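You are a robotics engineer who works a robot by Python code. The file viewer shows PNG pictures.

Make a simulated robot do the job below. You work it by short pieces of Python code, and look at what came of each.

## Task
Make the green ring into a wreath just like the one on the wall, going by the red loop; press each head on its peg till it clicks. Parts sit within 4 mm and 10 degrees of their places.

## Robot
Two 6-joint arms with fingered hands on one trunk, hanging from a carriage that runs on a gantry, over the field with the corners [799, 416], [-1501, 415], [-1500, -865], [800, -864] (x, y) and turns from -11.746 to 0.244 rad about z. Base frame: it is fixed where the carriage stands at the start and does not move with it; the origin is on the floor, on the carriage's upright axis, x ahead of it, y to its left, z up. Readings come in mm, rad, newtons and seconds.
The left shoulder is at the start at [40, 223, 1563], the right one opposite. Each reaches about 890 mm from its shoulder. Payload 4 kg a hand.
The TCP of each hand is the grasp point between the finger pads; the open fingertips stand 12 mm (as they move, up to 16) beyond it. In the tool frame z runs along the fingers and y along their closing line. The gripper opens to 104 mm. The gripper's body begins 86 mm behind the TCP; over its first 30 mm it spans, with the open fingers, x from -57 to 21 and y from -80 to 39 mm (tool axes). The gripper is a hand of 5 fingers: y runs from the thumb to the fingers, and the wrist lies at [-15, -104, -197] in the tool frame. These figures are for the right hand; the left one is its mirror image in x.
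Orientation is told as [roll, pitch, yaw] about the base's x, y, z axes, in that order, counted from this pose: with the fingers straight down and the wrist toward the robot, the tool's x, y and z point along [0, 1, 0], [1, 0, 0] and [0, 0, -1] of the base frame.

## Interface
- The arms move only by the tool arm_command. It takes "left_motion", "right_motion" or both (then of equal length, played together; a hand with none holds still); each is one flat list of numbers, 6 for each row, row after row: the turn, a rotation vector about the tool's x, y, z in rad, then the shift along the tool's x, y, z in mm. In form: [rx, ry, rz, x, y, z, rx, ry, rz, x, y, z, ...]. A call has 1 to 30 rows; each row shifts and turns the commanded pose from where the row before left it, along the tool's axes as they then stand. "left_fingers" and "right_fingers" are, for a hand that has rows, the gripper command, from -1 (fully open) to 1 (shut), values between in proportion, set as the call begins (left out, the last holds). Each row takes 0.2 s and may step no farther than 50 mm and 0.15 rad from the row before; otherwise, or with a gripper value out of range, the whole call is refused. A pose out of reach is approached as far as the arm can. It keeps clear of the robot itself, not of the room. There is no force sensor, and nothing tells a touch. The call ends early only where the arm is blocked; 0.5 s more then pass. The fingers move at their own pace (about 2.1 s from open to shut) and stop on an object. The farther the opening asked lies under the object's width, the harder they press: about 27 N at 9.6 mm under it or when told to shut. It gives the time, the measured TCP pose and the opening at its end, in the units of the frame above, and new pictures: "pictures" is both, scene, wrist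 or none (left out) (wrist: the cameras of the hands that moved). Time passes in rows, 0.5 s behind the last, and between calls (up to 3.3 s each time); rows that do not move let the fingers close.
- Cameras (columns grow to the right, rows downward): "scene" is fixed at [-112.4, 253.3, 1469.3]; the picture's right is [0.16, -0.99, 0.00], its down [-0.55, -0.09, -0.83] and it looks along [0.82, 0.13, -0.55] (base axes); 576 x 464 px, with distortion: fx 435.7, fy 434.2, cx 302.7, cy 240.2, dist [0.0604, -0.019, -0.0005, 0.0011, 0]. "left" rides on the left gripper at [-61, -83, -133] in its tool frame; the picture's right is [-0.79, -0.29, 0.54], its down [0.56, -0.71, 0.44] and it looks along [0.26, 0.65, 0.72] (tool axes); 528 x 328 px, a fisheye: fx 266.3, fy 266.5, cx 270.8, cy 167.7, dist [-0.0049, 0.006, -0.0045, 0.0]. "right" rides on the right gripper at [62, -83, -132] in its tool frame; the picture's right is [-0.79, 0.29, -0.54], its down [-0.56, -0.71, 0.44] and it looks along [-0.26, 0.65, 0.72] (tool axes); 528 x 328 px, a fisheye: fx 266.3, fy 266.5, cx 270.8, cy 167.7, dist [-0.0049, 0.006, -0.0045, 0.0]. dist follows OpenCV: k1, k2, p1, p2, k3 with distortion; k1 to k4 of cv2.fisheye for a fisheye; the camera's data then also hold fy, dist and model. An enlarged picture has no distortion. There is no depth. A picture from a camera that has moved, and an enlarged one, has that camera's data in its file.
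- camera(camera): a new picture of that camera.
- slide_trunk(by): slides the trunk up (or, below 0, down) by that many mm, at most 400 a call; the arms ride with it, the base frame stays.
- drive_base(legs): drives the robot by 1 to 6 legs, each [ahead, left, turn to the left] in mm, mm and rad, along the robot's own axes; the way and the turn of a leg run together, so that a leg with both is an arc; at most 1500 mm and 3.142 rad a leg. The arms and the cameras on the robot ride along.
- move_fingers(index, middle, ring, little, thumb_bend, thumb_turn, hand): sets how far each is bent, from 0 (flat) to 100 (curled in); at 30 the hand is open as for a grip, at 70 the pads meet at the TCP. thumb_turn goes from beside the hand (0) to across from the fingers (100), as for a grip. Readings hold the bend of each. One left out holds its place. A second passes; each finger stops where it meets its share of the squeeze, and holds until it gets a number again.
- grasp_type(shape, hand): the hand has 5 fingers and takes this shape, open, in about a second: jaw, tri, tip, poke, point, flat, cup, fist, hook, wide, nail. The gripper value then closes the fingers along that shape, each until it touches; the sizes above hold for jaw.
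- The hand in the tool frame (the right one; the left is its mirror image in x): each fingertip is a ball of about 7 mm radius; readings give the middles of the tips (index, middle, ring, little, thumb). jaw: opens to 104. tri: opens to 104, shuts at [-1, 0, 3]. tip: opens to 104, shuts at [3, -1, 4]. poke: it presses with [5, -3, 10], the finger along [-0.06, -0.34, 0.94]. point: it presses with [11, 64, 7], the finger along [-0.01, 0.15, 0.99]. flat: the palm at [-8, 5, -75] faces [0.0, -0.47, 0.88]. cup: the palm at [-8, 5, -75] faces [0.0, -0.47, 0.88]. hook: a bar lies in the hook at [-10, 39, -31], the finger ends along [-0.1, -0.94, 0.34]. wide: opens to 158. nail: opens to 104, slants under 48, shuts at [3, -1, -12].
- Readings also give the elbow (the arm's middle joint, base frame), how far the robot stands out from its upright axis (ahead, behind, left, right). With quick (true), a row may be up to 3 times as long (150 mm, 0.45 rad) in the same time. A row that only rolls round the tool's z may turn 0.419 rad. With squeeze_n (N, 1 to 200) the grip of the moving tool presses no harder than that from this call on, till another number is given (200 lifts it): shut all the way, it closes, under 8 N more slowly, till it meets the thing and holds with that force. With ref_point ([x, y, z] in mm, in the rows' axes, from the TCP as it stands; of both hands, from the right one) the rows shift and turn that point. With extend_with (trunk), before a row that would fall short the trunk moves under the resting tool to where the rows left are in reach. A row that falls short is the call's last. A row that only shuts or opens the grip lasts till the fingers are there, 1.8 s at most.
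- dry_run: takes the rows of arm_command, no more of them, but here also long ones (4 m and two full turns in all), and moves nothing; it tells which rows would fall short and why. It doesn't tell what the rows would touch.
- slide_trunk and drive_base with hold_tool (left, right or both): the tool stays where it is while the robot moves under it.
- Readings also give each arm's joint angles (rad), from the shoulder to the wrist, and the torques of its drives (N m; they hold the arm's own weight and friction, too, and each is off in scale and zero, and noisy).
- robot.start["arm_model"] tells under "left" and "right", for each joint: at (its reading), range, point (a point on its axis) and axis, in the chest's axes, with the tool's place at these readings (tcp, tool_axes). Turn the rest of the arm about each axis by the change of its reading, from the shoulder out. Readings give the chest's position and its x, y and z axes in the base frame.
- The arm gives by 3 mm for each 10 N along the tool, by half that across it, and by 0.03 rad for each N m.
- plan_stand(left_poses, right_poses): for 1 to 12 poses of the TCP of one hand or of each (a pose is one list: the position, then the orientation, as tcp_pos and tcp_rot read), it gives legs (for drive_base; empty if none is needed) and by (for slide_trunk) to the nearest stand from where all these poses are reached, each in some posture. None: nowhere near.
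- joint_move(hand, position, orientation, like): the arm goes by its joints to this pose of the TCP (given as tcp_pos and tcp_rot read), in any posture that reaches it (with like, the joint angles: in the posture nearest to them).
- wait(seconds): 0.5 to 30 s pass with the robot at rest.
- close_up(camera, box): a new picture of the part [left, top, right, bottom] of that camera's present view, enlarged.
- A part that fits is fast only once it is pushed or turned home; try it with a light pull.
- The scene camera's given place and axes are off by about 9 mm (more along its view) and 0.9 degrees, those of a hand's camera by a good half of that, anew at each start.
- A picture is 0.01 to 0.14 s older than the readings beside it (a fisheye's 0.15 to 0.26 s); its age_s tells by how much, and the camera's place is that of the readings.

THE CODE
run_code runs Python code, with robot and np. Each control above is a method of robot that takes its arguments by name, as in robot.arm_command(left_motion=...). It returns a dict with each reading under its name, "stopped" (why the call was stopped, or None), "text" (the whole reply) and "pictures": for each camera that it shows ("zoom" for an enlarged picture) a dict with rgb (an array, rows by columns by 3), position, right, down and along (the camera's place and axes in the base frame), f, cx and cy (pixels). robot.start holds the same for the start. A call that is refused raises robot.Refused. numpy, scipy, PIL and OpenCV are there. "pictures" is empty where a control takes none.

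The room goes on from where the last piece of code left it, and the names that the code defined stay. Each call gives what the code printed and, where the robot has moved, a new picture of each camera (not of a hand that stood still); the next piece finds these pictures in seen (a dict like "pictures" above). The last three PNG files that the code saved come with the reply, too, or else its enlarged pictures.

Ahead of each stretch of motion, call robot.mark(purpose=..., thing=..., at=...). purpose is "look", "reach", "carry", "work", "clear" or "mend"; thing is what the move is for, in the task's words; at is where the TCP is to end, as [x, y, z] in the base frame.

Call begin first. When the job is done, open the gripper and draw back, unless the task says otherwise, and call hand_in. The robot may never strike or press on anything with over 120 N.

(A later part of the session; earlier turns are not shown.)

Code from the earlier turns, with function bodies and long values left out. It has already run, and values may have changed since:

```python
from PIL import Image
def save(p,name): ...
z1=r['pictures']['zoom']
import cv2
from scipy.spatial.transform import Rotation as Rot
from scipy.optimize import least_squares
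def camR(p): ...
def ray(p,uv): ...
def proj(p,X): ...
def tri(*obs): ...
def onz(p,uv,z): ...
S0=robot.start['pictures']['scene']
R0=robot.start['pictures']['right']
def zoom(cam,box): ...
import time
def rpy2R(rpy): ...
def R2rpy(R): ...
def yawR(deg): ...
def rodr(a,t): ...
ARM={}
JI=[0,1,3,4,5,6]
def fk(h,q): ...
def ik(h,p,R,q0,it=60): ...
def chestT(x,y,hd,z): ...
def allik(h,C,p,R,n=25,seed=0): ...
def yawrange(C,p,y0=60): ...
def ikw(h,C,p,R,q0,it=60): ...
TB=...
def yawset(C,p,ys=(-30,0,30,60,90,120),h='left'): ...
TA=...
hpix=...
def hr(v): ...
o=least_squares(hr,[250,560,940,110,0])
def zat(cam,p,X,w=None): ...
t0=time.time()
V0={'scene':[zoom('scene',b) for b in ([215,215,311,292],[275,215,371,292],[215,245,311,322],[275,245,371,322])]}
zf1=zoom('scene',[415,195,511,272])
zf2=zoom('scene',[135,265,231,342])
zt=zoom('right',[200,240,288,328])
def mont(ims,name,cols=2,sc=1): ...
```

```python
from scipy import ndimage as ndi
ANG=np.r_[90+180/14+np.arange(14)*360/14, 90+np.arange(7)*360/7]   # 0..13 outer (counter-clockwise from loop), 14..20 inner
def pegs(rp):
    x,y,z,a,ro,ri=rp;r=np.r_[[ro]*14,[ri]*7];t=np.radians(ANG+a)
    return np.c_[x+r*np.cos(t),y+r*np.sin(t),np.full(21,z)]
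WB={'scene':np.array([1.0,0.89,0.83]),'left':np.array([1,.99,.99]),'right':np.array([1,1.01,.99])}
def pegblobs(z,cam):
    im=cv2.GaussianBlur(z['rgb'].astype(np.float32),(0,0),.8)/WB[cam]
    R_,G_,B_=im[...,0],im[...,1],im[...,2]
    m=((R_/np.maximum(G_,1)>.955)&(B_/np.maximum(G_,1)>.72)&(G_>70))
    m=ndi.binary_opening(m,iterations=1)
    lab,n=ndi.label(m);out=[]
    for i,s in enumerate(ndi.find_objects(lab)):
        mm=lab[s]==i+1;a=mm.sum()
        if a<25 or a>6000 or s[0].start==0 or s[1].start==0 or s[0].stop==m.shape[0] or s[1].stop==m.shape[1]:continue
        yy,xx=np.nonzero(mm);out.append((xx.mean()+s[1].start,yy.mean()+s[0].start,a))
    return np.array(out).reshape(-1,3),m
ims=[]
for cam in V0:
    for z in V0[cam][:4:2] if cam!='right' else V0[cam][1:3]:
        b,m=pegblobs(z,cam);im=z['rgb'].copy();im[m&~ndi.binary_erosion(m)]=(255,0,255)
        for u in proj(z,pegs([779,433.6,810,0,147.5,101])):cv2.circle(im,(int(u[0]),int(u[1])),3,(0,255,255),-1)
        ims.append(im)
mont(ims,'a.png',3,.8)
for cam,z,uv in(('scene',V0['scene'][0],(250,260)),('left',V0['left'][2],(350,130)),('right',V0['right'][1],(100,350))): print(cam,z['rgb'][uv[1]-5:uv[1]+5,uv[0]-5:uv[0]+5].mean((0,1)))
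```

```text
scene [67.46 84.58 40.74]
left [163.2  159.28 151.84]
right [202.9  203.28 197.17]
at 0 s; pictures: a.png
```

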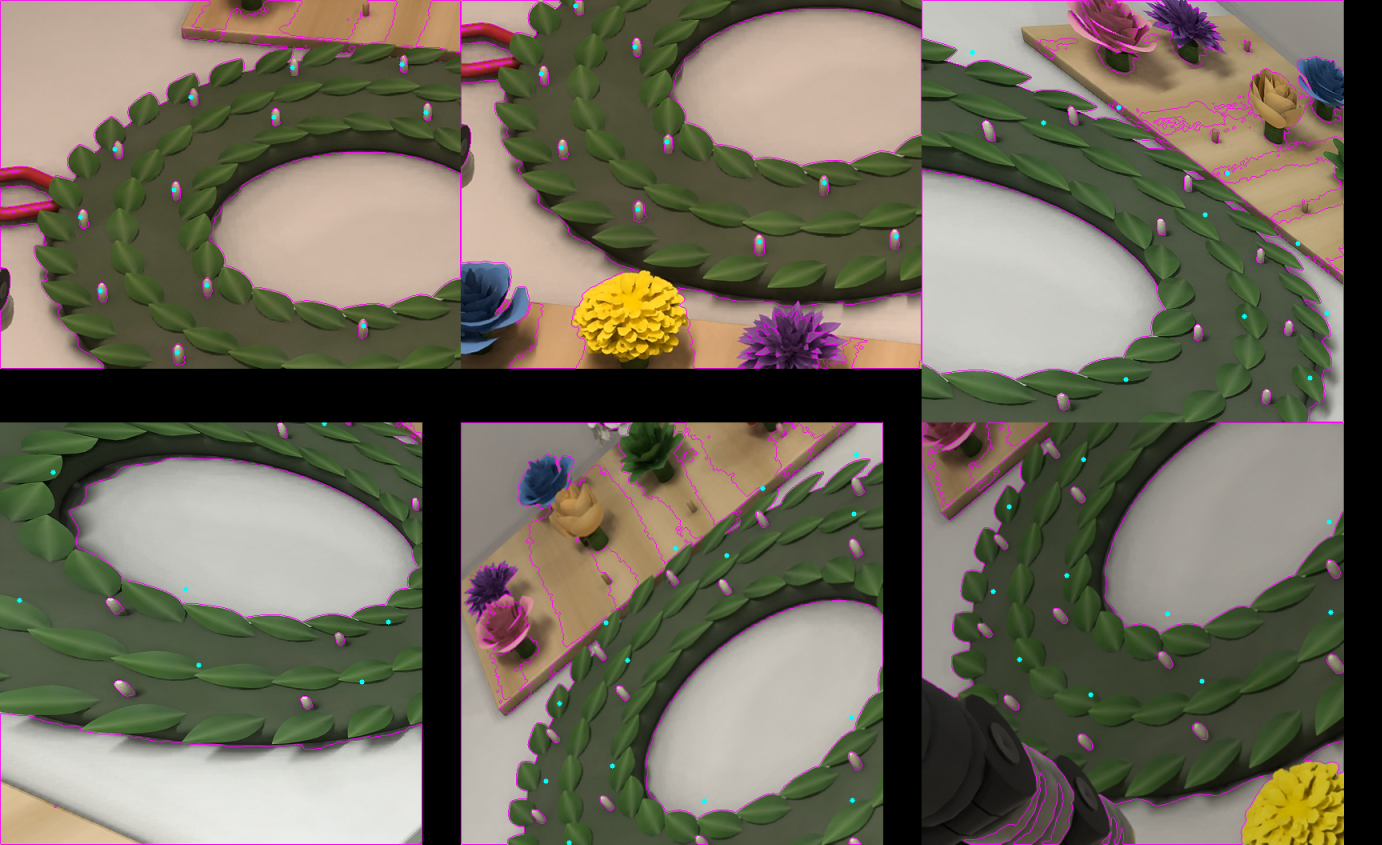

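```python
CE={'scene':np.zeros(6),'left':np.zeros(6),'right':np.zeros(6)}   # mount error in camera axes: shift mm, turn rad
def fix(p,cam,e=None):
    e=CE[cam] if e is None else e
    q=dict(p);U,_,Vt=np.linalg.svd(camR(p));R=U@Vt
    q['position']=p['position']+R@e[:3];R=R@Rot.from_rotvec(e[3:]).as_matrix()
    q['right'],q['down'],q['along']=R.T;return q
def meta(p): return {a:b for a,b in p.items() if a!='rgb'}
RP=np.array([779,433.6,810,0,147.5,101.])
OBS=[]   # (cam, pose id, meta, peg idx array, uv array)
def addviews(cam,pid,zs,search=30,tol=5):
    L=[]
    for z in zs:
        b,_=pegblobs(z,cam)
        if len(b)==0: continue
        f=fix(z,cam);X=onz(f,b[:,:2],RP[2]).reshape(-1,3)
        # expected area
        ea=[]
        for x in X:
            u=proj(f,[x,x+[0,0,1]]);d=x-f['position'];d/=np.linalg.norm(d);s1=np.cross(d,[0,0,1]);s1/=np.linalg.norm(s1);s2=np.cross(d,s1)
            J=proj(f,[x+s1,x+s2])-u[0];ea.append(abs(np.linalg.det(J))*4.5*(9*np.hypot(*d[:2])+3.5*abs(d[2])))
        ok=(b[:,2]/ea>.55)&(b[:,2]/ea<1.5)
        L.append((z,b[ok],X[ok]))
    P=pegs(RP);XX=np.vstack([l[2] for l in L]);best=(-1,np.zeros(3))
    for dx in np.arange(-search,search+1,2):
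        for dy in np.arange(-search,search+1,2):
            d=np.linalg.norm(XX[:,None]+[dx,dy,0]-P,axis=2).min(1);s=np.exp(-d**2/50).sum()
            if s>best[0]:best=(s,np.array([dx,dy,0.]))
    n=0
    for z,b,X in L:
        if len(X)==0: continue
        D=np.linalg.norm(X[:,None]+best[1]-P,axis=2);k=D.argmin(1);ok=D.min(1)<tol
        if ok.any():OBS.append((cam,pid,meta(z),k[ok],b[ok,:2]));n+=ok.sum()
    print(cam,pid,'shift',best[1],'n',n)
for cam in V0:addviews(cam,0,V0[cam],tol=9)
PE={}
def BA(verbose=True):
    global RP
    pids=sorted({(o[0],o[1]) for o in OBS if o[0]!='scene'});cams=['scene','left','right']
    sig={'scene':np.array([6,6,10,.012,.012,.012]),'left':np.array([3,3,5,.007,.007,.007]),'right':np.array([3,3,5,.007,.007,.007])}
    sp=np.array([.6,.6,.6,.0012,.0012,.0012])
    def unpack(v): return v[:6],{c:v[6+6*i:12+6*i]*sig[c] for i,c in enumerate(cams)},{p:v[24+6*i:30+6*i]*sp for i,p in enumerate(pids)}
    def res(v,split=False):
        rp,ce,pe=unpack(v);P=pegs(rp);r=[]
        for cam,pid,m,k,uv in OBS:
            f=fix(m,cam,ce[cam]+pe.get((cam,pid),0));d=ray(f,uv).reshape(-1,3);w=P[k]-f['position']
            s1=np.cross(d,[0,0,1]);s1/=np.linalg.norm(s1,axis=1,keepdims=True);s2=np.cross(d,s1)
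            r.append(np.c_[(w*s1).sum(1),(w*s2).sum(1)])
        if split:return r
        r=np.vstack(r).ravel()/.3;r=np.sign(r)*np.sqrt(4*np.log1p(r*r/4))
        return np.r_[r,v[6:]]
    v0=np.r_[RP,np.concatenate([CE[c]/sig[c] for c in cams]),np.concatenate([PE.get(p,np.zeros(6))/sp for p in pids])]
    o=least_squares(res,v0,x_scale='jac');RP,ce,pe=unpack(o.x);CE.update(ce);PE.update(pe)
    cov=np.linalg.inv(o.jac.T@o.jac);sd=np.sqrt(np.diag(cov))
    if verbose:
        print('ring',RP,'sd',sd[:6])
        for i,c in enumerate(cams):print(c,CE[c][:3],np.degrees(CE[c][3:]),'sd',(sd[6+6*i:12+6*i]*sig[c])[:3],np.degrees(sd[6+6*i:12+6*i]*sig[c])[3:])
        r=res(o.x,True);by={}
        for ob,x in zip(OBS,r):by.setdefault(ob[:2],[]).append(x)
        print({k:(len(np.vstack(v)),round(float(np.sqrt((np.vstack(v)**2).mean())),2)) for k,v in by.items()})
BA()
```

```text
scene 0 shift [2. 0. 0.] n 37
right 0 shift [30. -4.  0.] n 29
left 0 shift [ 26. -12.   0.] n 28
ring [741.32 436.69 817.3   -0.01 143.05  98.2 ] sd [5.22 3.01 4.99 0.23 1.46 1.  ]
scene [-2.04  1.63 -8.31] [-0.68 -0.42  0.03] sd [2.91 2.33 5.96] [0.05 0.2  0.14]
left [ 0.89 -2.07  6.64] [ 0.38  0.69 -0.24] sd [2.24 2.53 3.25] [0.15 0.13 0.18]
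right [-0.56  0.27 -6.36] [ 0.36  0.08 -0.33] sd [2.57 2.28 4.03] [0.15 0.14 0.18]
{('scene', 0): (37, 0.16), ('right', 0): (29, 0.35), ('left', 0): (28, 0.32)}
at 0 s; pictures: none, as the robot has not moved
```

```python
def leg(dx,dy,th,hd=0):
    d=rodr([0,0,1],-hd)[:2,:2]@[dx,dy]
    if abs(th)>1e-6:
        V=np.array([[np.sin(th),-(1-np.cos(th))],[1-np.cos(th),np.sin(th)]])/th;d=np.linalg.solve(V,d)
    return [float(d[0]),float(d[1]),float(th)]
lg=leg(335,-35,0.2);print(lg)
robot.mark(purpose='reach',thing='flower heads on the near board',at=[547,511,1046])
st=robot.drive_base(legs=[lg]);print(st['text'])
print(meta(st['pictures']['scene']))
```

```text
[330.38258817918444, -68.38325548140733, 0.2]
time: 2.5
left_tcp_pos: [554.1, 508.5, 1044.6]
left_tcp_rot: [0.001, -0.001, 0.197]
left_finger_gap: 104.0
left_shape: jaw
left_bend: [30.0, 30.0, 30.0, 30.0, 30.0, 98.0]
left_fingertips: [[-11.5, 57.8, 3.3], [9.9, 59.0, 3.4], [31.4, 59.6, -0.1], [55.2, 55.1, -18.4], [-0.3, -59.1, 1.5]]
left_joint angles: [-0.728, 0.965, 0.0, 1.869, 0.391, -0.442, 0.6]
left_joint torques: [1.48, 7.74, -0.54, 5.45, -0.71, 0.53, -0.02]
left_elbow: [173.7, 448.2, 1394.6]
right_tcp_pos: [931.2, 164.5, 998.9]
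right_tcp_rot: [-0.001, -0.001, 0.2]
right_finger_gap: 103.7
right_shape: jaw
right_bend: [30.0, 30.0, 30.0, 30.0, 30.0, 98.0]
right_fingertips: [[10.4, 58.3, 3.1], [-9.7, 59.5, 4.6], [-31.1, 59.2, 0.2], [-54.8, 54.5, -17.3], [-0.1, -58.9, 2.2]]
right_joint angles: [0.85, -0.377, 0.0, 0.248, 2.433, 0.586, -2.442]
right_joint torques: [19.32, -6.15, 0.53, 6.7, 0.55, -0.6, -0.11]
right_elbow: [656.7, -70.6, 1372.6]
trunk travel left (down, up): [-736.0, 64.0]
robot x, y, heading: [337.2, -39.5, 0.198]
stands out: [694.0, 141.0, 582.0, 295.0]
chest position: [341.8, -36.0, 1562.6]
chest axes: [[0.9803, 0.1973, 0.0001], [-0.1973, 0.9803, 0.0], [-0.0001, 0.0, 1.0]]
{'position': array([-112.4,  253.3, 1469.3]), 'right': array([ 0.16, -0.99,  0.  ]), 'down': array([-0.55, -0.09, -0.83]), 'along': array([ 0.82,  0.13, -0.55]), 'f': 435.7, 'cx': 302.7, 'cy': 240.2, 'fy': 434.2, 'dist': array([ 0.06, -0.02, -0.  ,  0.  ,  0.  ]), 'model': 'radial', 'age_s': 0.054}
at 2 s; pictures: scene, right, left
```

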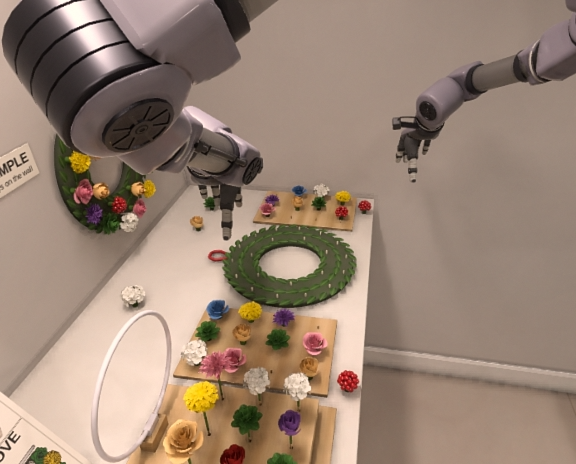

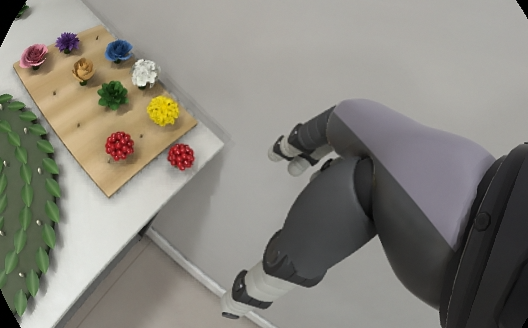

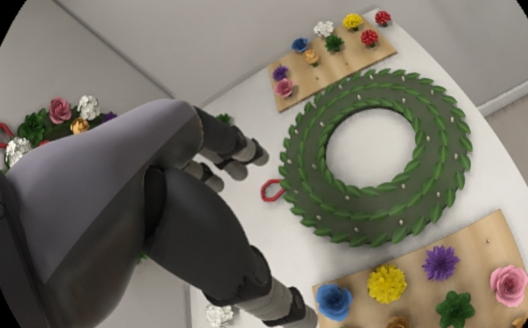

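```python
S1=seen['scene'];L1=seen['left'];R1=seen['right']
zs3=zoom('scene',[50,150,170,246]);save(zs3,'a.png')
V1={'left':[zoom('left',b) for b in ([275,70,385,180],[365,65,475,175],[275,140,385,250],[365,140,475,250])],
    'right':[zoom('right',b) for b in ([0,90,88,178],[0,160,88,248],[0,230,88,318])]}
for cam in V1:addviews(cam,1,V1[cam],search=10,tol=5)
BA()
mont(V1['left'],'b.png',2,.8)
```

```text
left 1 shift [-2.  0.  0.] n 27
right 1 shift [0. 0. 0.] n 12
ring [742.07 436.86 816.37  -0.01 143.29  98.33] sd [2.48 2.07 2.88 0.14 0.41 0.28]
scene [-2.13  1.87 -8.91] [-0.68 -0.41  0.03] sd [2.63 2.29 3.4 ] [0.05 0.12 0.09]
left [ 0.37 -1.79  7.  ] [ 0.33  0.76 -0.26] sd [2.06 1.93 2.86] [0.1  0.09 0.11]
right [-0.23  0.45 -5.79] [ 0.37  0.07 -0.34] sd [2.29 2.21 3.12] [0.11 0.11 0.12]
{('scene', 0): (37, 0.16), ('right', 0): (29, 0.35), ('left', 0): (28, 0.32), ('left', 1): (27, 0.12), ('right', 1): (12, 0.09)}
at 2 s; pictures: a.png, b.png
```

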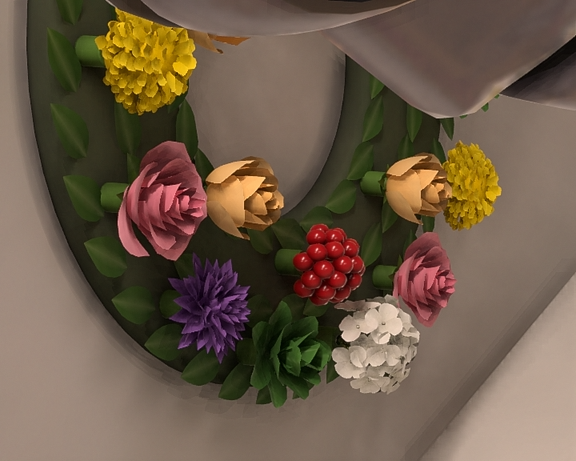

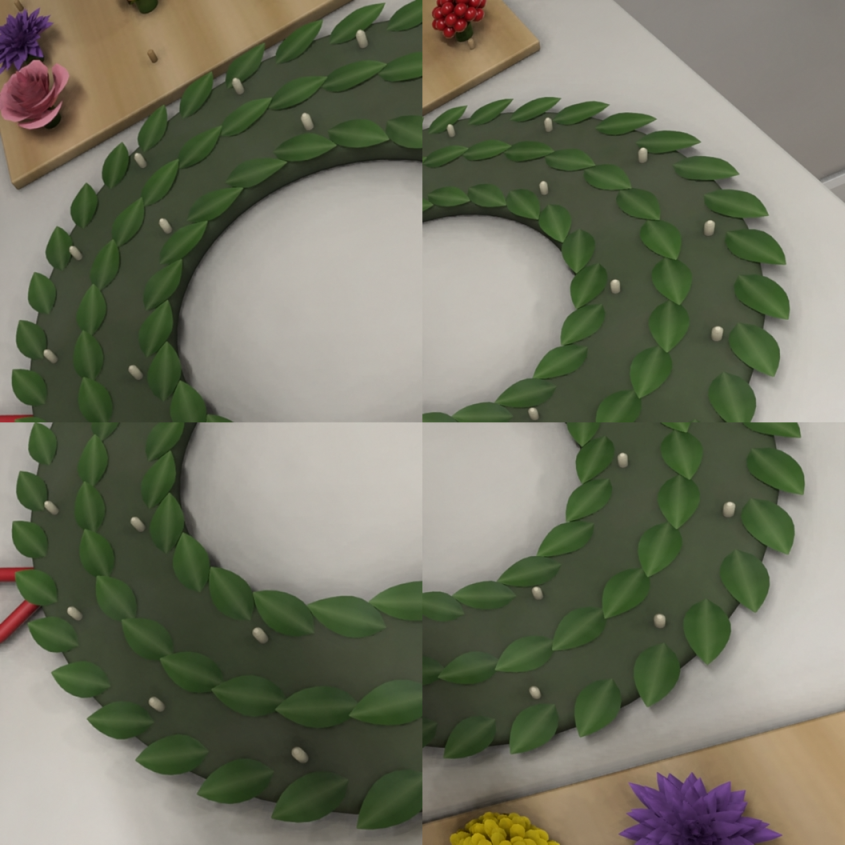

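```python
KIND=['white','green','yellow','pink','purple','green','white','pink','yellow','green','purple','white','pink','green','red','peach','peach','red','peach','red','peach']
so={0:(z1,(245,147)),1:(z1,(207,203)),2:(z1,(202,284)),3:(zs3,(162,201)),4:(zs3,(209,308)),5:(zs3,(289,351)),6:(zs3,(376,345)),7:(zs3,(424,279)),8:(zs3,(470,185)),9:(z1,(378,292)),10:(z1,(367,230)),11:(z1,(357,175)),12:(z1,(320,135)),13:(z1,(280,120)),
14:(z1,(272,184)),15:(z1,(240,259)),16:(zs3,(245,197)),17:(zs3,(328,263)),18:(z1,(345,355)),19:(z1,(352,269)),20:(z1,(329,196))}
def spts(v,dy=0):
    P=pegs([0,0,0,v[3],RP[4],RP[5]]);return np.c_[v[0]+P[:,0],np.full(21,v[1]+dy),v[2]+P[:,1]]
def sres(v):
    P=spts(v);return np.concatenate([np.cross(ray(fix(z,'scene'),uv),P[k]-fix(z,'scene')['position']) for k,(z,uv) in so.items()])
o=least_squares(sres,[750,810,1050,0]);SV=o.x;print(SV,np.linalg.norm(o.fun.reshape(-1,3),axis=1))
ims=[]
for z in (z1,zs3):
    im=z['rgb'].copy();f=fix(z,'scene')
    for k,(u,u2) in enumerate(zip(proj(f,spts(SV)),proj(f,spts(SV,27)))):
        cv2.line(im,tuple(u.astype(int)),tuple(u2.astype(int)),(0,255,255),1);cv2.putText(im,str(k),(int(u[0]),int(u[1])),0,.5,(0,0,255),2)
    u=proj(f,[[SV[0],SV[1]+33,SV[2]+168],[SV[0],SV[1]+33,SV[2]+215]]).astype(int);cv2.line(im,tuple(u[0]),tuple(u[1]),(0,255,255),2)
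    ims.append(im)
mont(ims,'a.png')
```

```text
[ 740.85  832.05 1047.57   -0.1 ] [3.48 1.88 2.46 1.55 5.51 3.43 4.46 1.16 3.25 1.02 5.07 3.85 0.88 2.6  1.85 3.2  2.68 2.44 1.12 2.8  2.6 ]
at 2 s; pictures: a.png
```

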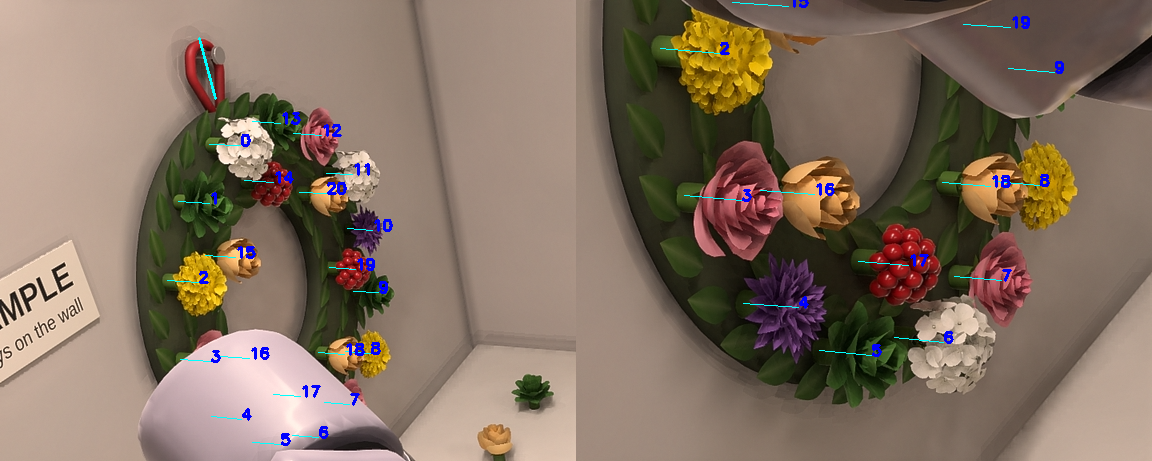

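```python
F1={'right':[zoom('right',b) for b in ([10,20,98,108],[85,30,173,118],[90,85,200,195])],
    'left':[zoom('left',b) for b in ([262,30,350,118],[315,0,403,88])],
    'scene':[zoom('scene',b) for b in ([245,170,341,247],[290,170,386,247])]}
mont(F1['right'],'a.png',3);mont(F1['left'],'b.png',2);mont(F1['scene'],'c.png',2)
```

```text
at 2 s; pictures: a.png, b.png, c.png
```

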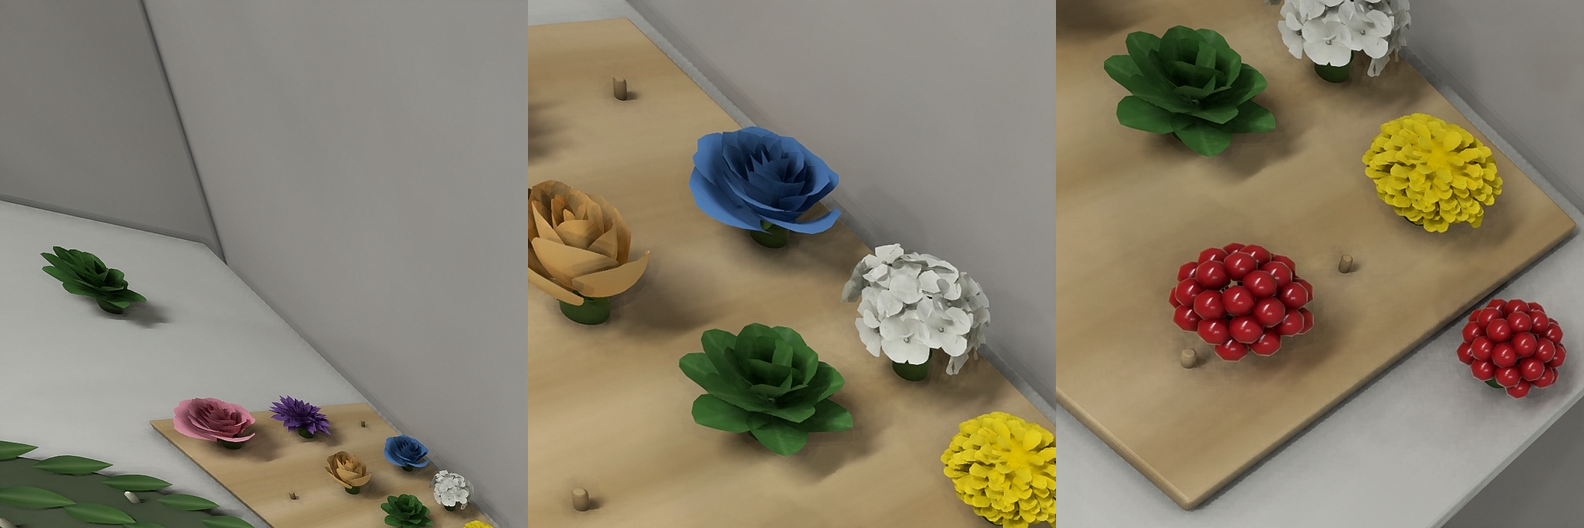

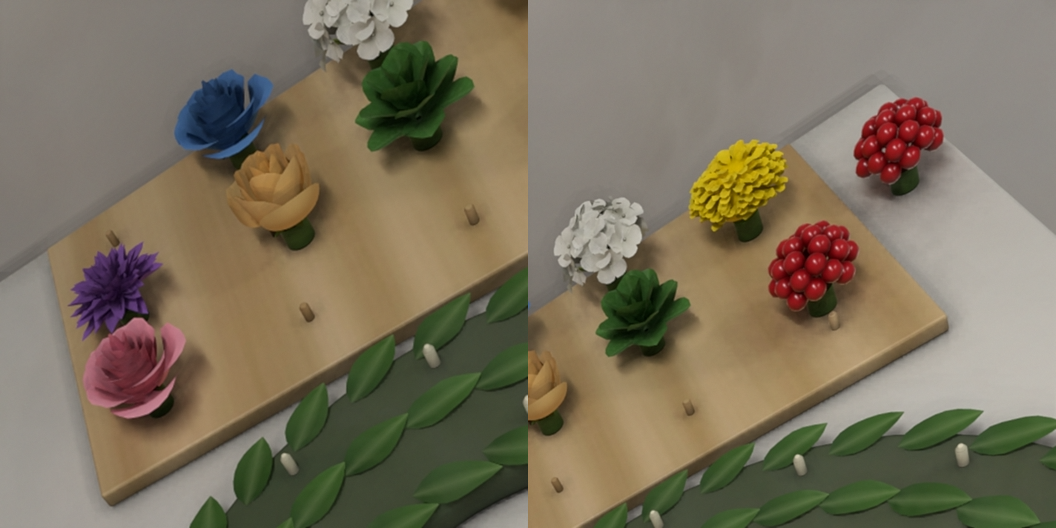

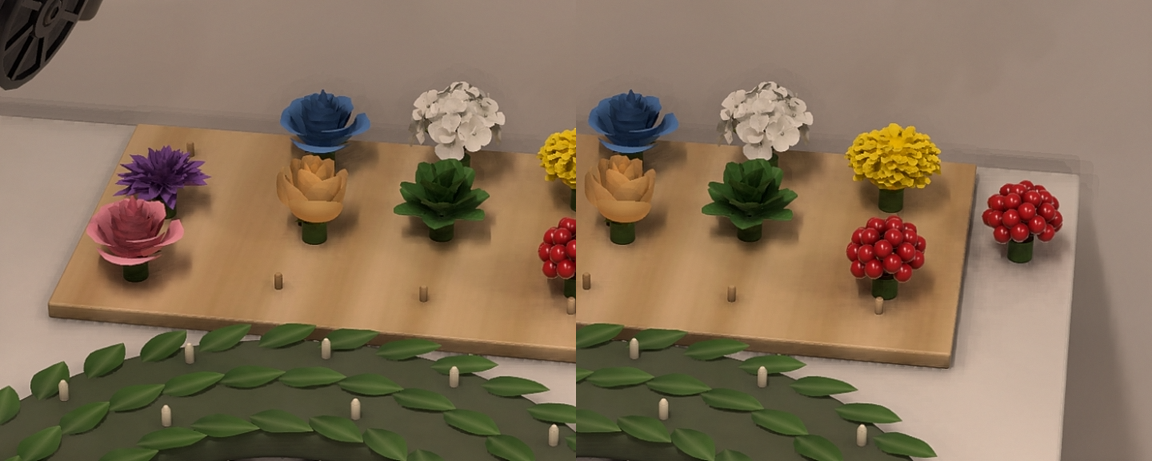

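```python
def fx(z,cam,pid=None): return fix(z,cam,CE[cam]+PE.get((cam,pid),0))
fr=[fx(z,'right',1) for z in F1['right']];fl=[fx(z,'left',1) for z in F1['left']];fs=[fx(z,'scene') for z in F1['scene']]
print('board top corner',tri((fr[2],(131,503)),(fl[1],(419,317)),(fs[1],(373,355))))
print('board bottom corner',tri((fl[1],(419,331)),(fs[1],(373,367))))
print('board far corner',tri((fr[2],(520,225)),(fl[1],(261,145)),(fs[1],(400,166))))
print('table corner',tri((fl[1],(355,85)),(fs[1],(502,175))))
print('pin top',tri((fr[1],(52,491)),(fl[0],(469,208)),(fs[0],(423,288))),'pin base',tri((fr[1],(53,506)),(fl[0],(474,221)),(fs[0],(423,299))))
print('red c',tri((fr[2],(185,302)),(fl[1],(285,266)),(fs[1],(310,249))))
print('red L c',tri((fr[2],(455,348)),(fl[1],(370,140)),(fs[1],(446,211))))
print('red L base',tri((fl[1],(378,186)),(fs[1],(444,256))))
print('yel c',tri((fr[2],(377,173)),(fl[1],(210,184)),(fs[1],(318,156))),'base',tri((fl[1],(222,232)),(fs[1],(315,205))))
print('peach c',tri((fr[1],(52,243)),(fl[0],(273,188)),(fs[0],(312,189))),'base',tri((fr[1],(58,309)),(fl[0],(299,238)),(fs[0],(315,237))))
print('green c',tri((fr[1],(238,389)),(fl[0],(412,97)),(fs[0],(441,194))),'base',tri((fl[0],(426,139)),(fs[0],(441,234))))
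print('white c',tri((fr[1],(389,309)),(fl[1],(71,241)),(fs[1],(189,121))))
print('pink c',tri((fl[0],(135,368)),(fs[0],(135,231))),'base',tri((fl[0],(160,405)),(fs[0],(135,274))))
print('ring peg tip',tri((fl[0],(427,345)),(fs[0],(326,339))),'base',tri((fl[0],(434,363)),(fs[0],(326,357))))
D=np.linalg.norm(np.array([1000,400,830])-fs[0]['position'])/fs[0]['f'];print('mm/px',D,'widths',{k:round(v*D,1) for k,v in dict(red=80,peach=70,green=94,pink=95,purple=90,white=96,yellow=95,stem=25,peg=9).items()})
```

```text
board top corner (array([922.88, 291.95, 803.82]), [0.1, 0.2, 0.2])
board bottom corner (array([925.12, 291.86, 795.18]), [0.6, 0.6])
board far corner (array([1113.45,  291.81,  802.97]), [0.2, 0.3, 0.4])
table corner (array([1125.5 ,  237.44,  795.15]), [0.2, 0.2])
pin top (array([955.15, 400.88, 811.46]), [0.3, 0.2, 0.3]) pin base (array([954.59, 400.68, 805.09]), [0.3, 0.3, 0.1])
red c (array([970.82, 327.48, 830.13]), [0.3, 0.6, 0.7])
red L c (array([1030.93,  264.38,  823.03]), [0.7, 0.6, 0.8])
red L base (array([1034.41,  263.68,  795.67]), [0.1, 0.1])
yel c (array([1056.96,  331.71,  834.72]), [0.6, 0.4, 0.7]) base (array([1061.72,  332.29,  804.01]), [0.1, 0.1])
peach c (array([1006.33,  464.54,  832.86]), [0.1, 0.5, 0.5]) base (array([1005.44,  463.96,  805.15]), [0.4, 0.8, 0.5])
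green c (array([1015.79,  400.22,  828.77]), [0.7, 0.6, 1.1]) base (array([1021.7 ,  401.1 ,  803.17]), [0.1, 0.1])
white c (array([1078.78,  401.28,  838.64]), [0.1, 0.2, 0.2])
pink c (array([950.66, 543.15, 832.53]), [0.3, 0.3]) base (array([956.13, 545.57, 804.62]), [0.1, 0.1])
ring peg tip (array([885.9 , 436.56, 821.56]), [0.1, 0.1]) base (array([888.27, 437.11, 809.97]), [0.1, 0.1])
mm/px 0.49994153970997407 widths {'red': np.float64(40.0), 'peach': np.float64(35.0), 'green': np.float64(47.0), 'pink': np.float64(47.5), 'purple': np.float64(45.0), 'white': np.float64(48.0), 'yellow': np.float64(47.5), 'stem': np.float64(12.5), 'peg': np.float64(4.5)}
at 2 s; pictures: none, as the robot has not moved
```

```python
def chest(st): return (np.array(st['chest position'],float),np.array(st['chest axes'],float).T)
def pose(st,h): return np.array(st[h+'_tcp_pos'],float),rpy2R(st[h+'_tcp_rot'])
CAMT={'left':(np.array([-61,-83,-133.]),np.array([[-0.79,-0.29,0.54],[0.56,-0.71,0.44],[0.26,0.65,0.72]]).T),'right':(np.array([62,-83,-132.]),np.array([[-0.79,0.29,-0.54],[-0.56,-0.71,0.44],[-0.26,0.65,0.72]]).T)}
def vcam(h,p,R):
    m=meta(R0);m['position']=p+R@CAMT[h][0];m['right'],m['down'],m['along']=(R@CAMT[h][1]).T;return m
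qr=np.array(st['right_joint angles']);C=chest(st);C=(C[0]-[0,0,115],C[1])
tg=np.array([[742,437,830],[600,437,830],[742,580,830],[774,297,830],[653,325,830],[400,260,810],[420,550,820],[530,470,820],[520,720,810],[885,437,830],[1000,400,820]])
for p,yw,pt in [((850,150,870),105,20),((850,130,870),100,15),((830,130,880),95,15),((850,130,860),85,15),((880,140,860),90,15),((820,110,860),75,10)]:
    R=rpy2R([0,-np.radians(pt),np.radians(yw)]);p=np.array(p,float);m=vcam('right',p,R)
    print(p,yw,pt,'cam',m['position'].round(),'fing',(p+R@[11,66,3]).round(),proj(m,tg).round().astype(int).tolist())
    for q in allik('right',C,p,R,14):print('    ',q,(fk('right',q)[2][3]@C[1].T+C[0]).round())
print(qr)
```

```text
[850. 150. 870.] 105 20 cam [822.  15. 966.] fing [823. 208. 890.] [[258, 100], [199, 50], [280, 92], [239, 131], [183, 69], [63, 3], [172, 15], [182, 36], [229, 44], [321, 157], [364, 216]]
[850. 130. 870.] 100 15 cam [809.   7. 976.] fing [828. 192. 884.] [[258, 76], [198, 29], [279, 67], [242, 111], [184, 51], [57, -9], [168, -7], [180, 15], [226, 18], [321, 132], [363, 189]]
     [ 0.77 -0.27  0.    0.38  0.8  -1.1  -1.73] [ 654. -107. 1230.]
[830. 130. 880.] 95 15 cam [778.  11. 986.] fing [813. 193. 894.] [[250, 79], [187, 32], [268, 65], [239, 121], [176, 60], [39, 0], [152, -7], [166, 17], [212, 15], [315, 132], [357, 186]]
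     [ 0.52 -0.16  0.    0.55 -2.26  1.07  1.31] [ 605. -153. 1168.]
     [ 0.48 -0.32  0.    0.9   0.64 -1.23 -1.51] [ 578. -106. 1172.]
[850. 130. 860.] 85 15 cam [778.  22. 966.] fing [845. 195. 874.] [[218, 47], [148, 4], [235, 32], [212, 88], [139, 31], [-8, -11], [110, -30], [126, -9], [173, -12], [290, 96], [338, 149]]
     [ 0.54 -0.16  0.    0.43 -2.16  0.88  1.3 ] [ 610. -152. 1172.]
[880. 140. 860.] 90 15 cam [818.  26. 966.] fing [869. 205. 874.] [[217, 45], [151, 2], [239, 35], [200, 81], [135, 25], [2, -18], [119, -30], [131, -10], [182, -9], [288, 97], [336, 153]]
[820. 110. 860.] 75 10 cam [733.  25. 976.] fing [826. 176. 869.] [[214, 25], [137, -13], [226, 5], [219, 75], [137, 21], [-32, -2], [88, -48], [110, -26], [154, -38], [288, 69], [336, 117]]
     [ 0.28 -0.18  0.    0.91 -2.43  0.9   1.68] [ 533. -161. 1131.]
     [ 0.26 -0.39  0.    1.15  0.39 -1.04 -1.22] [ 509.  -98. 1147.]
[ 0.85 -0.38  0.    0.25  2.43  0.59 -2.44]
at 2 s; pictures: none, as the robot has not moved
```

```python
C0=chest(st);C=(C0[0]-[0,0,125],C0[1])
for p,yw,pt in [((820,90,860),100,25),((820,80,865),100,30),((840,80,865),105,28),((800,90,865),98,28)]:
    R=rpy2R([0,-np.radians(pt),np.radians(yw)]);p=np.array(p,float);m=vcam('right',p,R)
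    print(p,yw,pt,'cam',m['position'].round(),'fing',(p+R@[11,66,3]).round(),proj(m,tg).round().astype(int).tolist())
    q,ok=ikw('right',C,p,R,[0.48,-0.32,0,0.9,0.64,-1.23,-1.51]);print('   ',q,ok)
    if ok: print('   ',[(fk('right',qr+(q-qr)*s)[0]@C0[1].T+C0[0]).round().astype(int).tolist() for s in np.linspace(0,1,6)])
```

```text
[820.  90. 860.] 100 25 cam [782. -50. 945.] fing [799. 148. 885.] [[260, 105], [203, 61], [272, 98], [257, 133], [199, 79], [73, 13], [168, 27], [183, 47], [218, 53], [318, 154], [359, 202]]
    [ 0.48 -0.18  0.    0.83  0.95 -1.33 -1.72] True
    [[932, 164, 999], [995, 172, 1027], [1005, 186, 1055], [966, 191, 1057], [897, 164, 1027], [820, 90, 985]]
[820.  80. 865.] 100 30 cam [783. -67. 938.] fing [799. 136. 895.] [[249, 120], [194, 77], [261, 113], [248, 145], [192, 94], [69, 27], [158, 44], [174, 64], [207, 70], [307, 165], [348, 211]]
    [ 0.49 -0.13  0.    0.81  1.09 -1.36 -1.78] True
    [[932, 164, 999], [997, 168, 1025], [1008, 177, 1052], [971, 179, 1056], [901, 151, 1030], [820, 80, 990]]
[840.  80. 865.] 105 28 cam [815. -67. 943.] fing [814. 135. 893.] [[259, 118], [206, 75], [273, 113], [252, 139], [200, 89], [86, 24], [175, 43], [188, 62], [223, 71], [315, 165], [356, 213]]
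    [ 0.89 -0.12  0.    0.08  1.14 -1.26 -2.09] False
[800.  90. 865.] 98 28 cam [757. -53. 943.] fing [781. 148. 893.] [[255, 118], [198, 74], [265, 108], [257, 148], [197, 94], [65, 25], [159, 37], [176, 59], [209, 64], [314, 164], [355, 211]]
    [ 0.37 -0.18  0.    1.01  0.99 -1.35 -1.68] True
    [[932, 164, 999], [995, 173, 1028], [1002, 186, 1058], [959, 190, 1062], [884, 162, 1033], [800, 90, 990]]
at 2 s; pictures: none, as the robot has not moved
```

```python
robot.mark(purpose='look',thing='pegs of the green ring, from the side',at=[810,80,865])
st=robot.joint_move(hand='right',position=[810,80,990],orientation=[0,-np.radians(28),np.radians(100)],like=[0.43,-0.16,0,0.9,1.0,-1.35,-1.72])
print(st['stopped'],st['right_tcp_pos'],st['right_tcp_rot'],st['right_joint angles'],st['chest position'])
V2={'right':[zoom('right',b) for b in ([150,120,238,208],[205,125,293,213],[190,170,278,258])]}
addviews('right',2,V2['right'],search=10)
robot.mark(purpose='reach',thing='flower heads on the near board',at=[554,508,920])
st=robot.grasp_type(shape='tri',hand='left')
st=robot.slide_trunk(by=-125);print(st['text'])
```

```text
None [810.1, 79.4, 990.6] [-0.004, -0.492, 1.748] [0.422, -0.152, 0.0, 0.934, 1.023, -1.379, -1.719] [342.2, -36.0, 1562.6]
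right 2 shift [ 4. -4.  0.] n 23
time: 8.5
left_tcp_pos: [554.8, 508.4, 919.5]
left_tcp_rot: [0.0, -0.001, 0.198]
left_finger_gap: 104.1
left_shape: tri
left_bend: [30.0, 30.0, 95.0, 96.0, 30.0, 98.0]
left_fingertips: [[-11.5, 57.8, 3.3], [9.9, 59.0, 3.4], [26.2, -7.1, -54.8], [42.1, -10.3, -62.6], [1.2, -59.8, 1.6]]
left_joint angles: [-0.73, 0.967, 0.0, 1.871, 0.387, -0.442, 0.604]
left_joint torques: [1.65, 7.79, -0.52, 5.1, -0.68, 0.46, -0.01]
left_elbow: [177.7, 447.6, 1273.6]
right_tcp_pos: [810.2, 80.0, 866.5]
right_tcp_rot: [-0.002, -0.494, 1.748]
right_finger_gap: 103.8
right_shape: jaw
right_bend: [30.0, 30.0, 30.0, 30.0, 30.0, 98.0]
right_fingertips: [[10.4, 58.3, 3.1], [-9.7, 59.5, 4.6], [-31.1, 59.2, 0.2], [-54.8, 54.5, -17.3], [-0.1, -58.9, 2.2]]
right_joint angles: [0.424, -0.15, 0.0, 0.93, 1.025, -1.377, -1.719]
right_joint torques: [15.63, -2.64, 0.3, 6.76, 0.92, -0.09, -0.12]
right_elbow: [581.7, -163.9, 1138.5]
trunk travel left (down, up): [-611.0, 189.0]
robot x, y, heading: [341.3, -36.4, 0.196]
stands out: [545.0, 141.0, 582.0, 286.0]
chest position: [342.9, -34.5, 1437.7]
chest axes: [[0.9803, 0.1975, 0.0001], [-0.1975, 0.9803, -0.0001], [-0.0001, 0.0001, 1.0]]
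at 8 s; pictures: scene, right, left, 048_zoom.png, 049_zoom.png, 050_zoom.png
```

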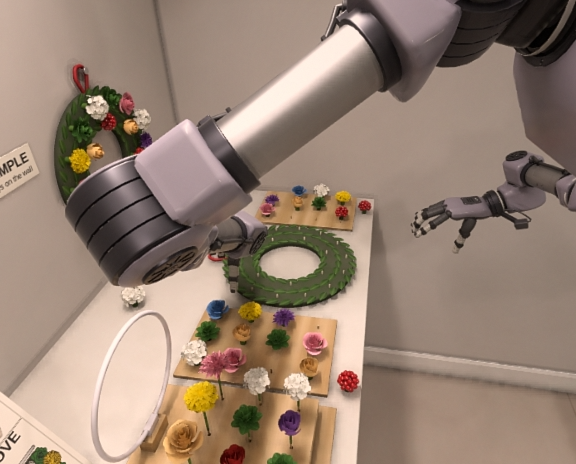

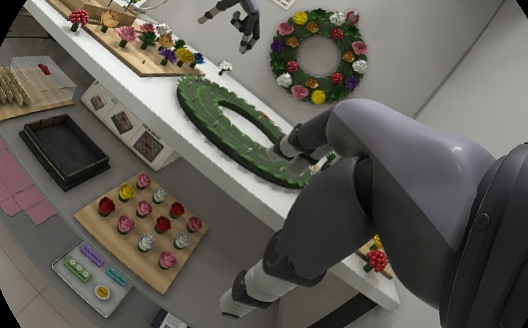

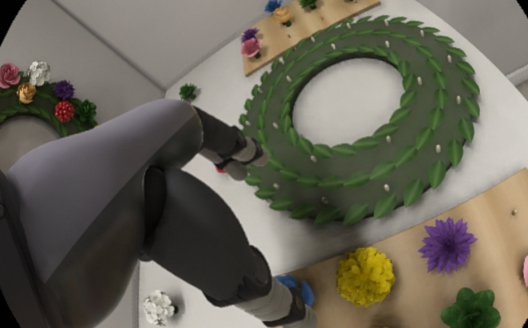

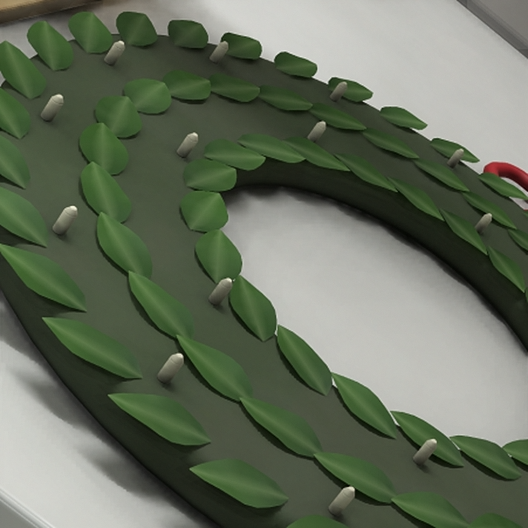

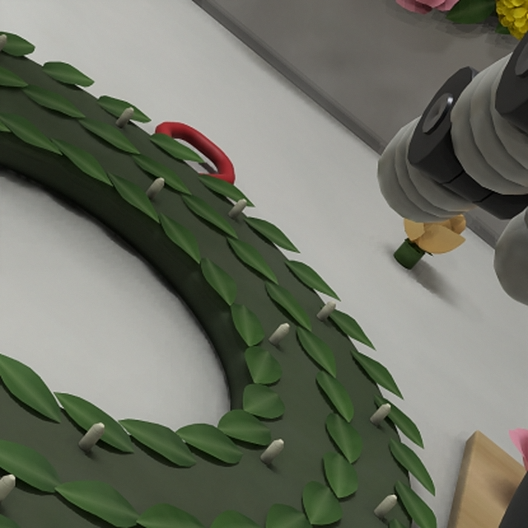

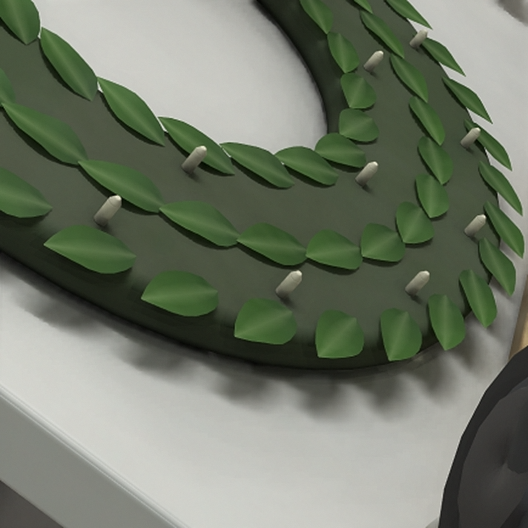

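```python
CUR={'scene':seen['scene'],'left':seen['left'],'right':seen['right']};PID={'scene':None,'left':3,'right':3}
V3={'right':[zoom('right',b) for b in ([165,65,253,153],[205,100,293,188])],'left':[zoom('left',b) for b in ([245,50,365,170],[340,10,480,150],[255,110,375,230],[360,85,480,205])]}
for cam in V3:addviews(cam,3,V3[cam],search=6,tol=7)
BA()
def look(cam,X,half=40,n=400,raw=False,e=None):
    """upright metric view of the place X from camera cam"""
    X=np.array(X,float);f=fx(CUR[cam],cam,PID[cam]);a=X-f['position'];D=np.linalg.norm(a);a/=D
    r=np.cross(a,[0,0,1]);r/=np.linalg.norm(r);d=np.cross(a,r)
    cs=proj(f,[X+half*(i*r+j*d) for i in(-1,0,1) for j in(-1,0,1)]);W,Hh=(576,464) if cam=='scene' else (528,328)
    lo=cs.min(0)-1;hi=cs.max(0)+1
    c=(lo+hi)/2;hw=np.maximum((hi-lo)/2,12);lo=np.maximum(c-hw,0);hi=np.minimum(c+hw,[W,Hh])
    z=fx(zoom(cam,[lo[0],lo[1],hi[0],hi[1]]),cam,PID[cam])
    v=dict(position=z['position'],right=r,down=d,along=a,f=n/2/half*D,cx=(n-1)/2,cy=(n-1)/2,X=X,cam=cam,mm=2*half/n)
    K=lambda p:np.array([[p['f'],0,p['cx']],[0,p['f'],p['cy']],[0,0,1]])
    Hm=K(v)@camR(v).T@camR(z)@np.linalg.inv(K(z))
    v['rgb']=cv2.warpPerspective(z['rgb'],Hm,(n,n),flags=cv2.INTER_CUBIC)
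    return v
v1=look('right',[741,850,1047],200,640);save(v1,'a.png')
v2=look('right',[470,430,820],130,900);v3=look('left',[500,430,820],130,600);Image.fromarray(v2['rgb'][250:650]).save('b.png');save(v3,'c.png')
```

```text
right 3 shift [ 4. -6.  0.] n 1
left 3 shift [2. 0. 0.] n 22
ring [739.35 435.82 817.92  -0.05 143.1   98.17] sd [0.82 0.79 2.1  0.1  0.26 0.18]
scene [ -2.17   2.24 -10.65] [-0.68 -0.38  0.05] sd [1.89 2.17 2.28] [0.05 0.09 0.07]
left [ 0.71 -1.32  4.41] [ 0.38  0.75 -0.19] sd [1.26 1.62 1.71] [0.07 0.07 0.08]
right [ 0.06  1.74 -8.41] [ 0.3   0.07 -0.38] sd [1.73 1.13 1.3 ] [0.08 0.08 0.07]
{('scene', 0): (37, 0.16), ('right', 0): (29, 0.35), ('left', 0): (28, 0.32), ('left', 1): (27, 0.12), ('right', 1): (12, 0.09), ('right', 2): (23, 0.15), ('right', 3): (1, 0.14), ('left', 3): (22, 0.14)}
at 8 s; pictures: a.png, b.png, c.png
```

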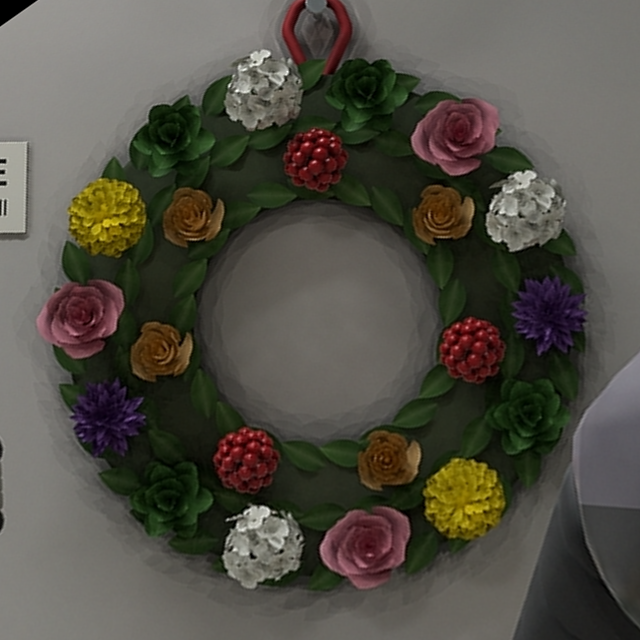

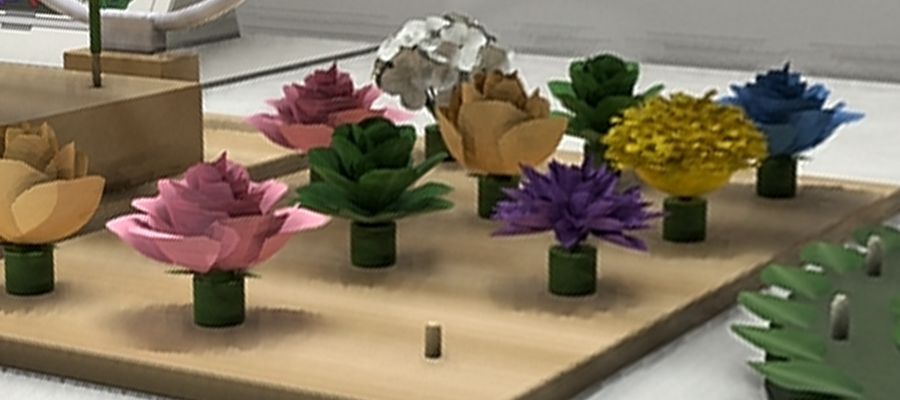

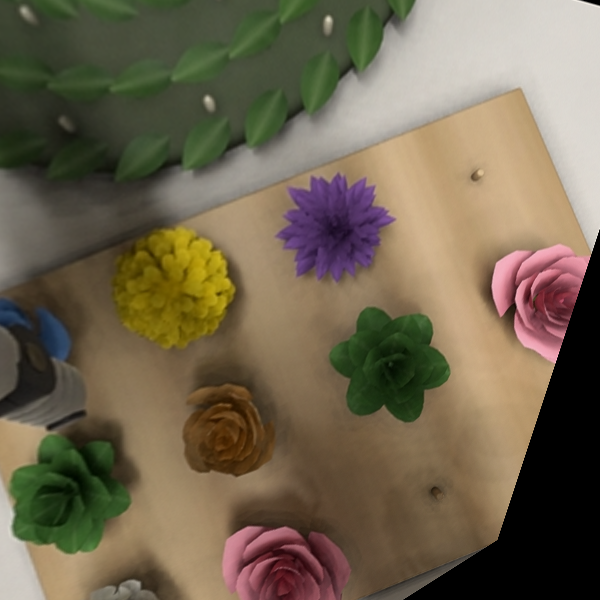

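```python
print('pins',tri((v3,(477,174)),(v2,(433,324+250))),onz(v3,(436,491),812.5))
for k,a,b in [('purpleN',(336,227),(572,205,289)),('yellowN',(174,287),(685,140,237)),('greenN2',(390,364),(373,170,262)),('peachN1',(227,430),(500,125,213)),('greenN1',(69,494),(600,95,170)),('pinkN1',(553,303),(219,220,320))]:
    X,e=tri((v3,a),(v2,(b[0],b[1]+250)));d=ray(v2,(b[0],b[2]+250));t=((X[:2]-v2['position'][:2])@d[:2])/(d[:2]@d[:2]);print(k,X,e,'base',v2['position']+t*d)
vs=[look('scene',[400,470,830],110,560),look('scene',[400,300,825],80,560),look('right',[390,290,820],60,560),look('left',[520,720,820],50,400),look('right',[520,720,820],50,400),look('scene',[520,720,820],50,400)]
mont(vs[:3],'a.png',3);mont(vs[3:],'b.png',3)
```

```text
pins (array([523.76, 334.31, 813.01]), [0.5, 0.5]) [400.01 404.4  812.5 ]
purpleN [522.69 405.   828.85] [0.3, 0.3] base [523.18 405.26 805.89]
yellowN [522.64 475.94 835.19] [0.2, 0.2] base [523.46 476.32 806.09]
greenN2 [460.91 404.92 831.89] [0.7, 0.7] base [460.18 404.45 805.53]
peachN1 [460.65 476.27 834.02] [0.3, 0.3] base [460.5  476.18 806.24]
greenN1 [460.09 544.34 833.95] [0.0, 0.0] base [460.42 544.51 808.27]
pinkN1 [460.47 333.46 831.33] [0.1, 0.1] base [460.08 333.17 805.3 ]
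at 8 s; pictures: a.png, b.png
```

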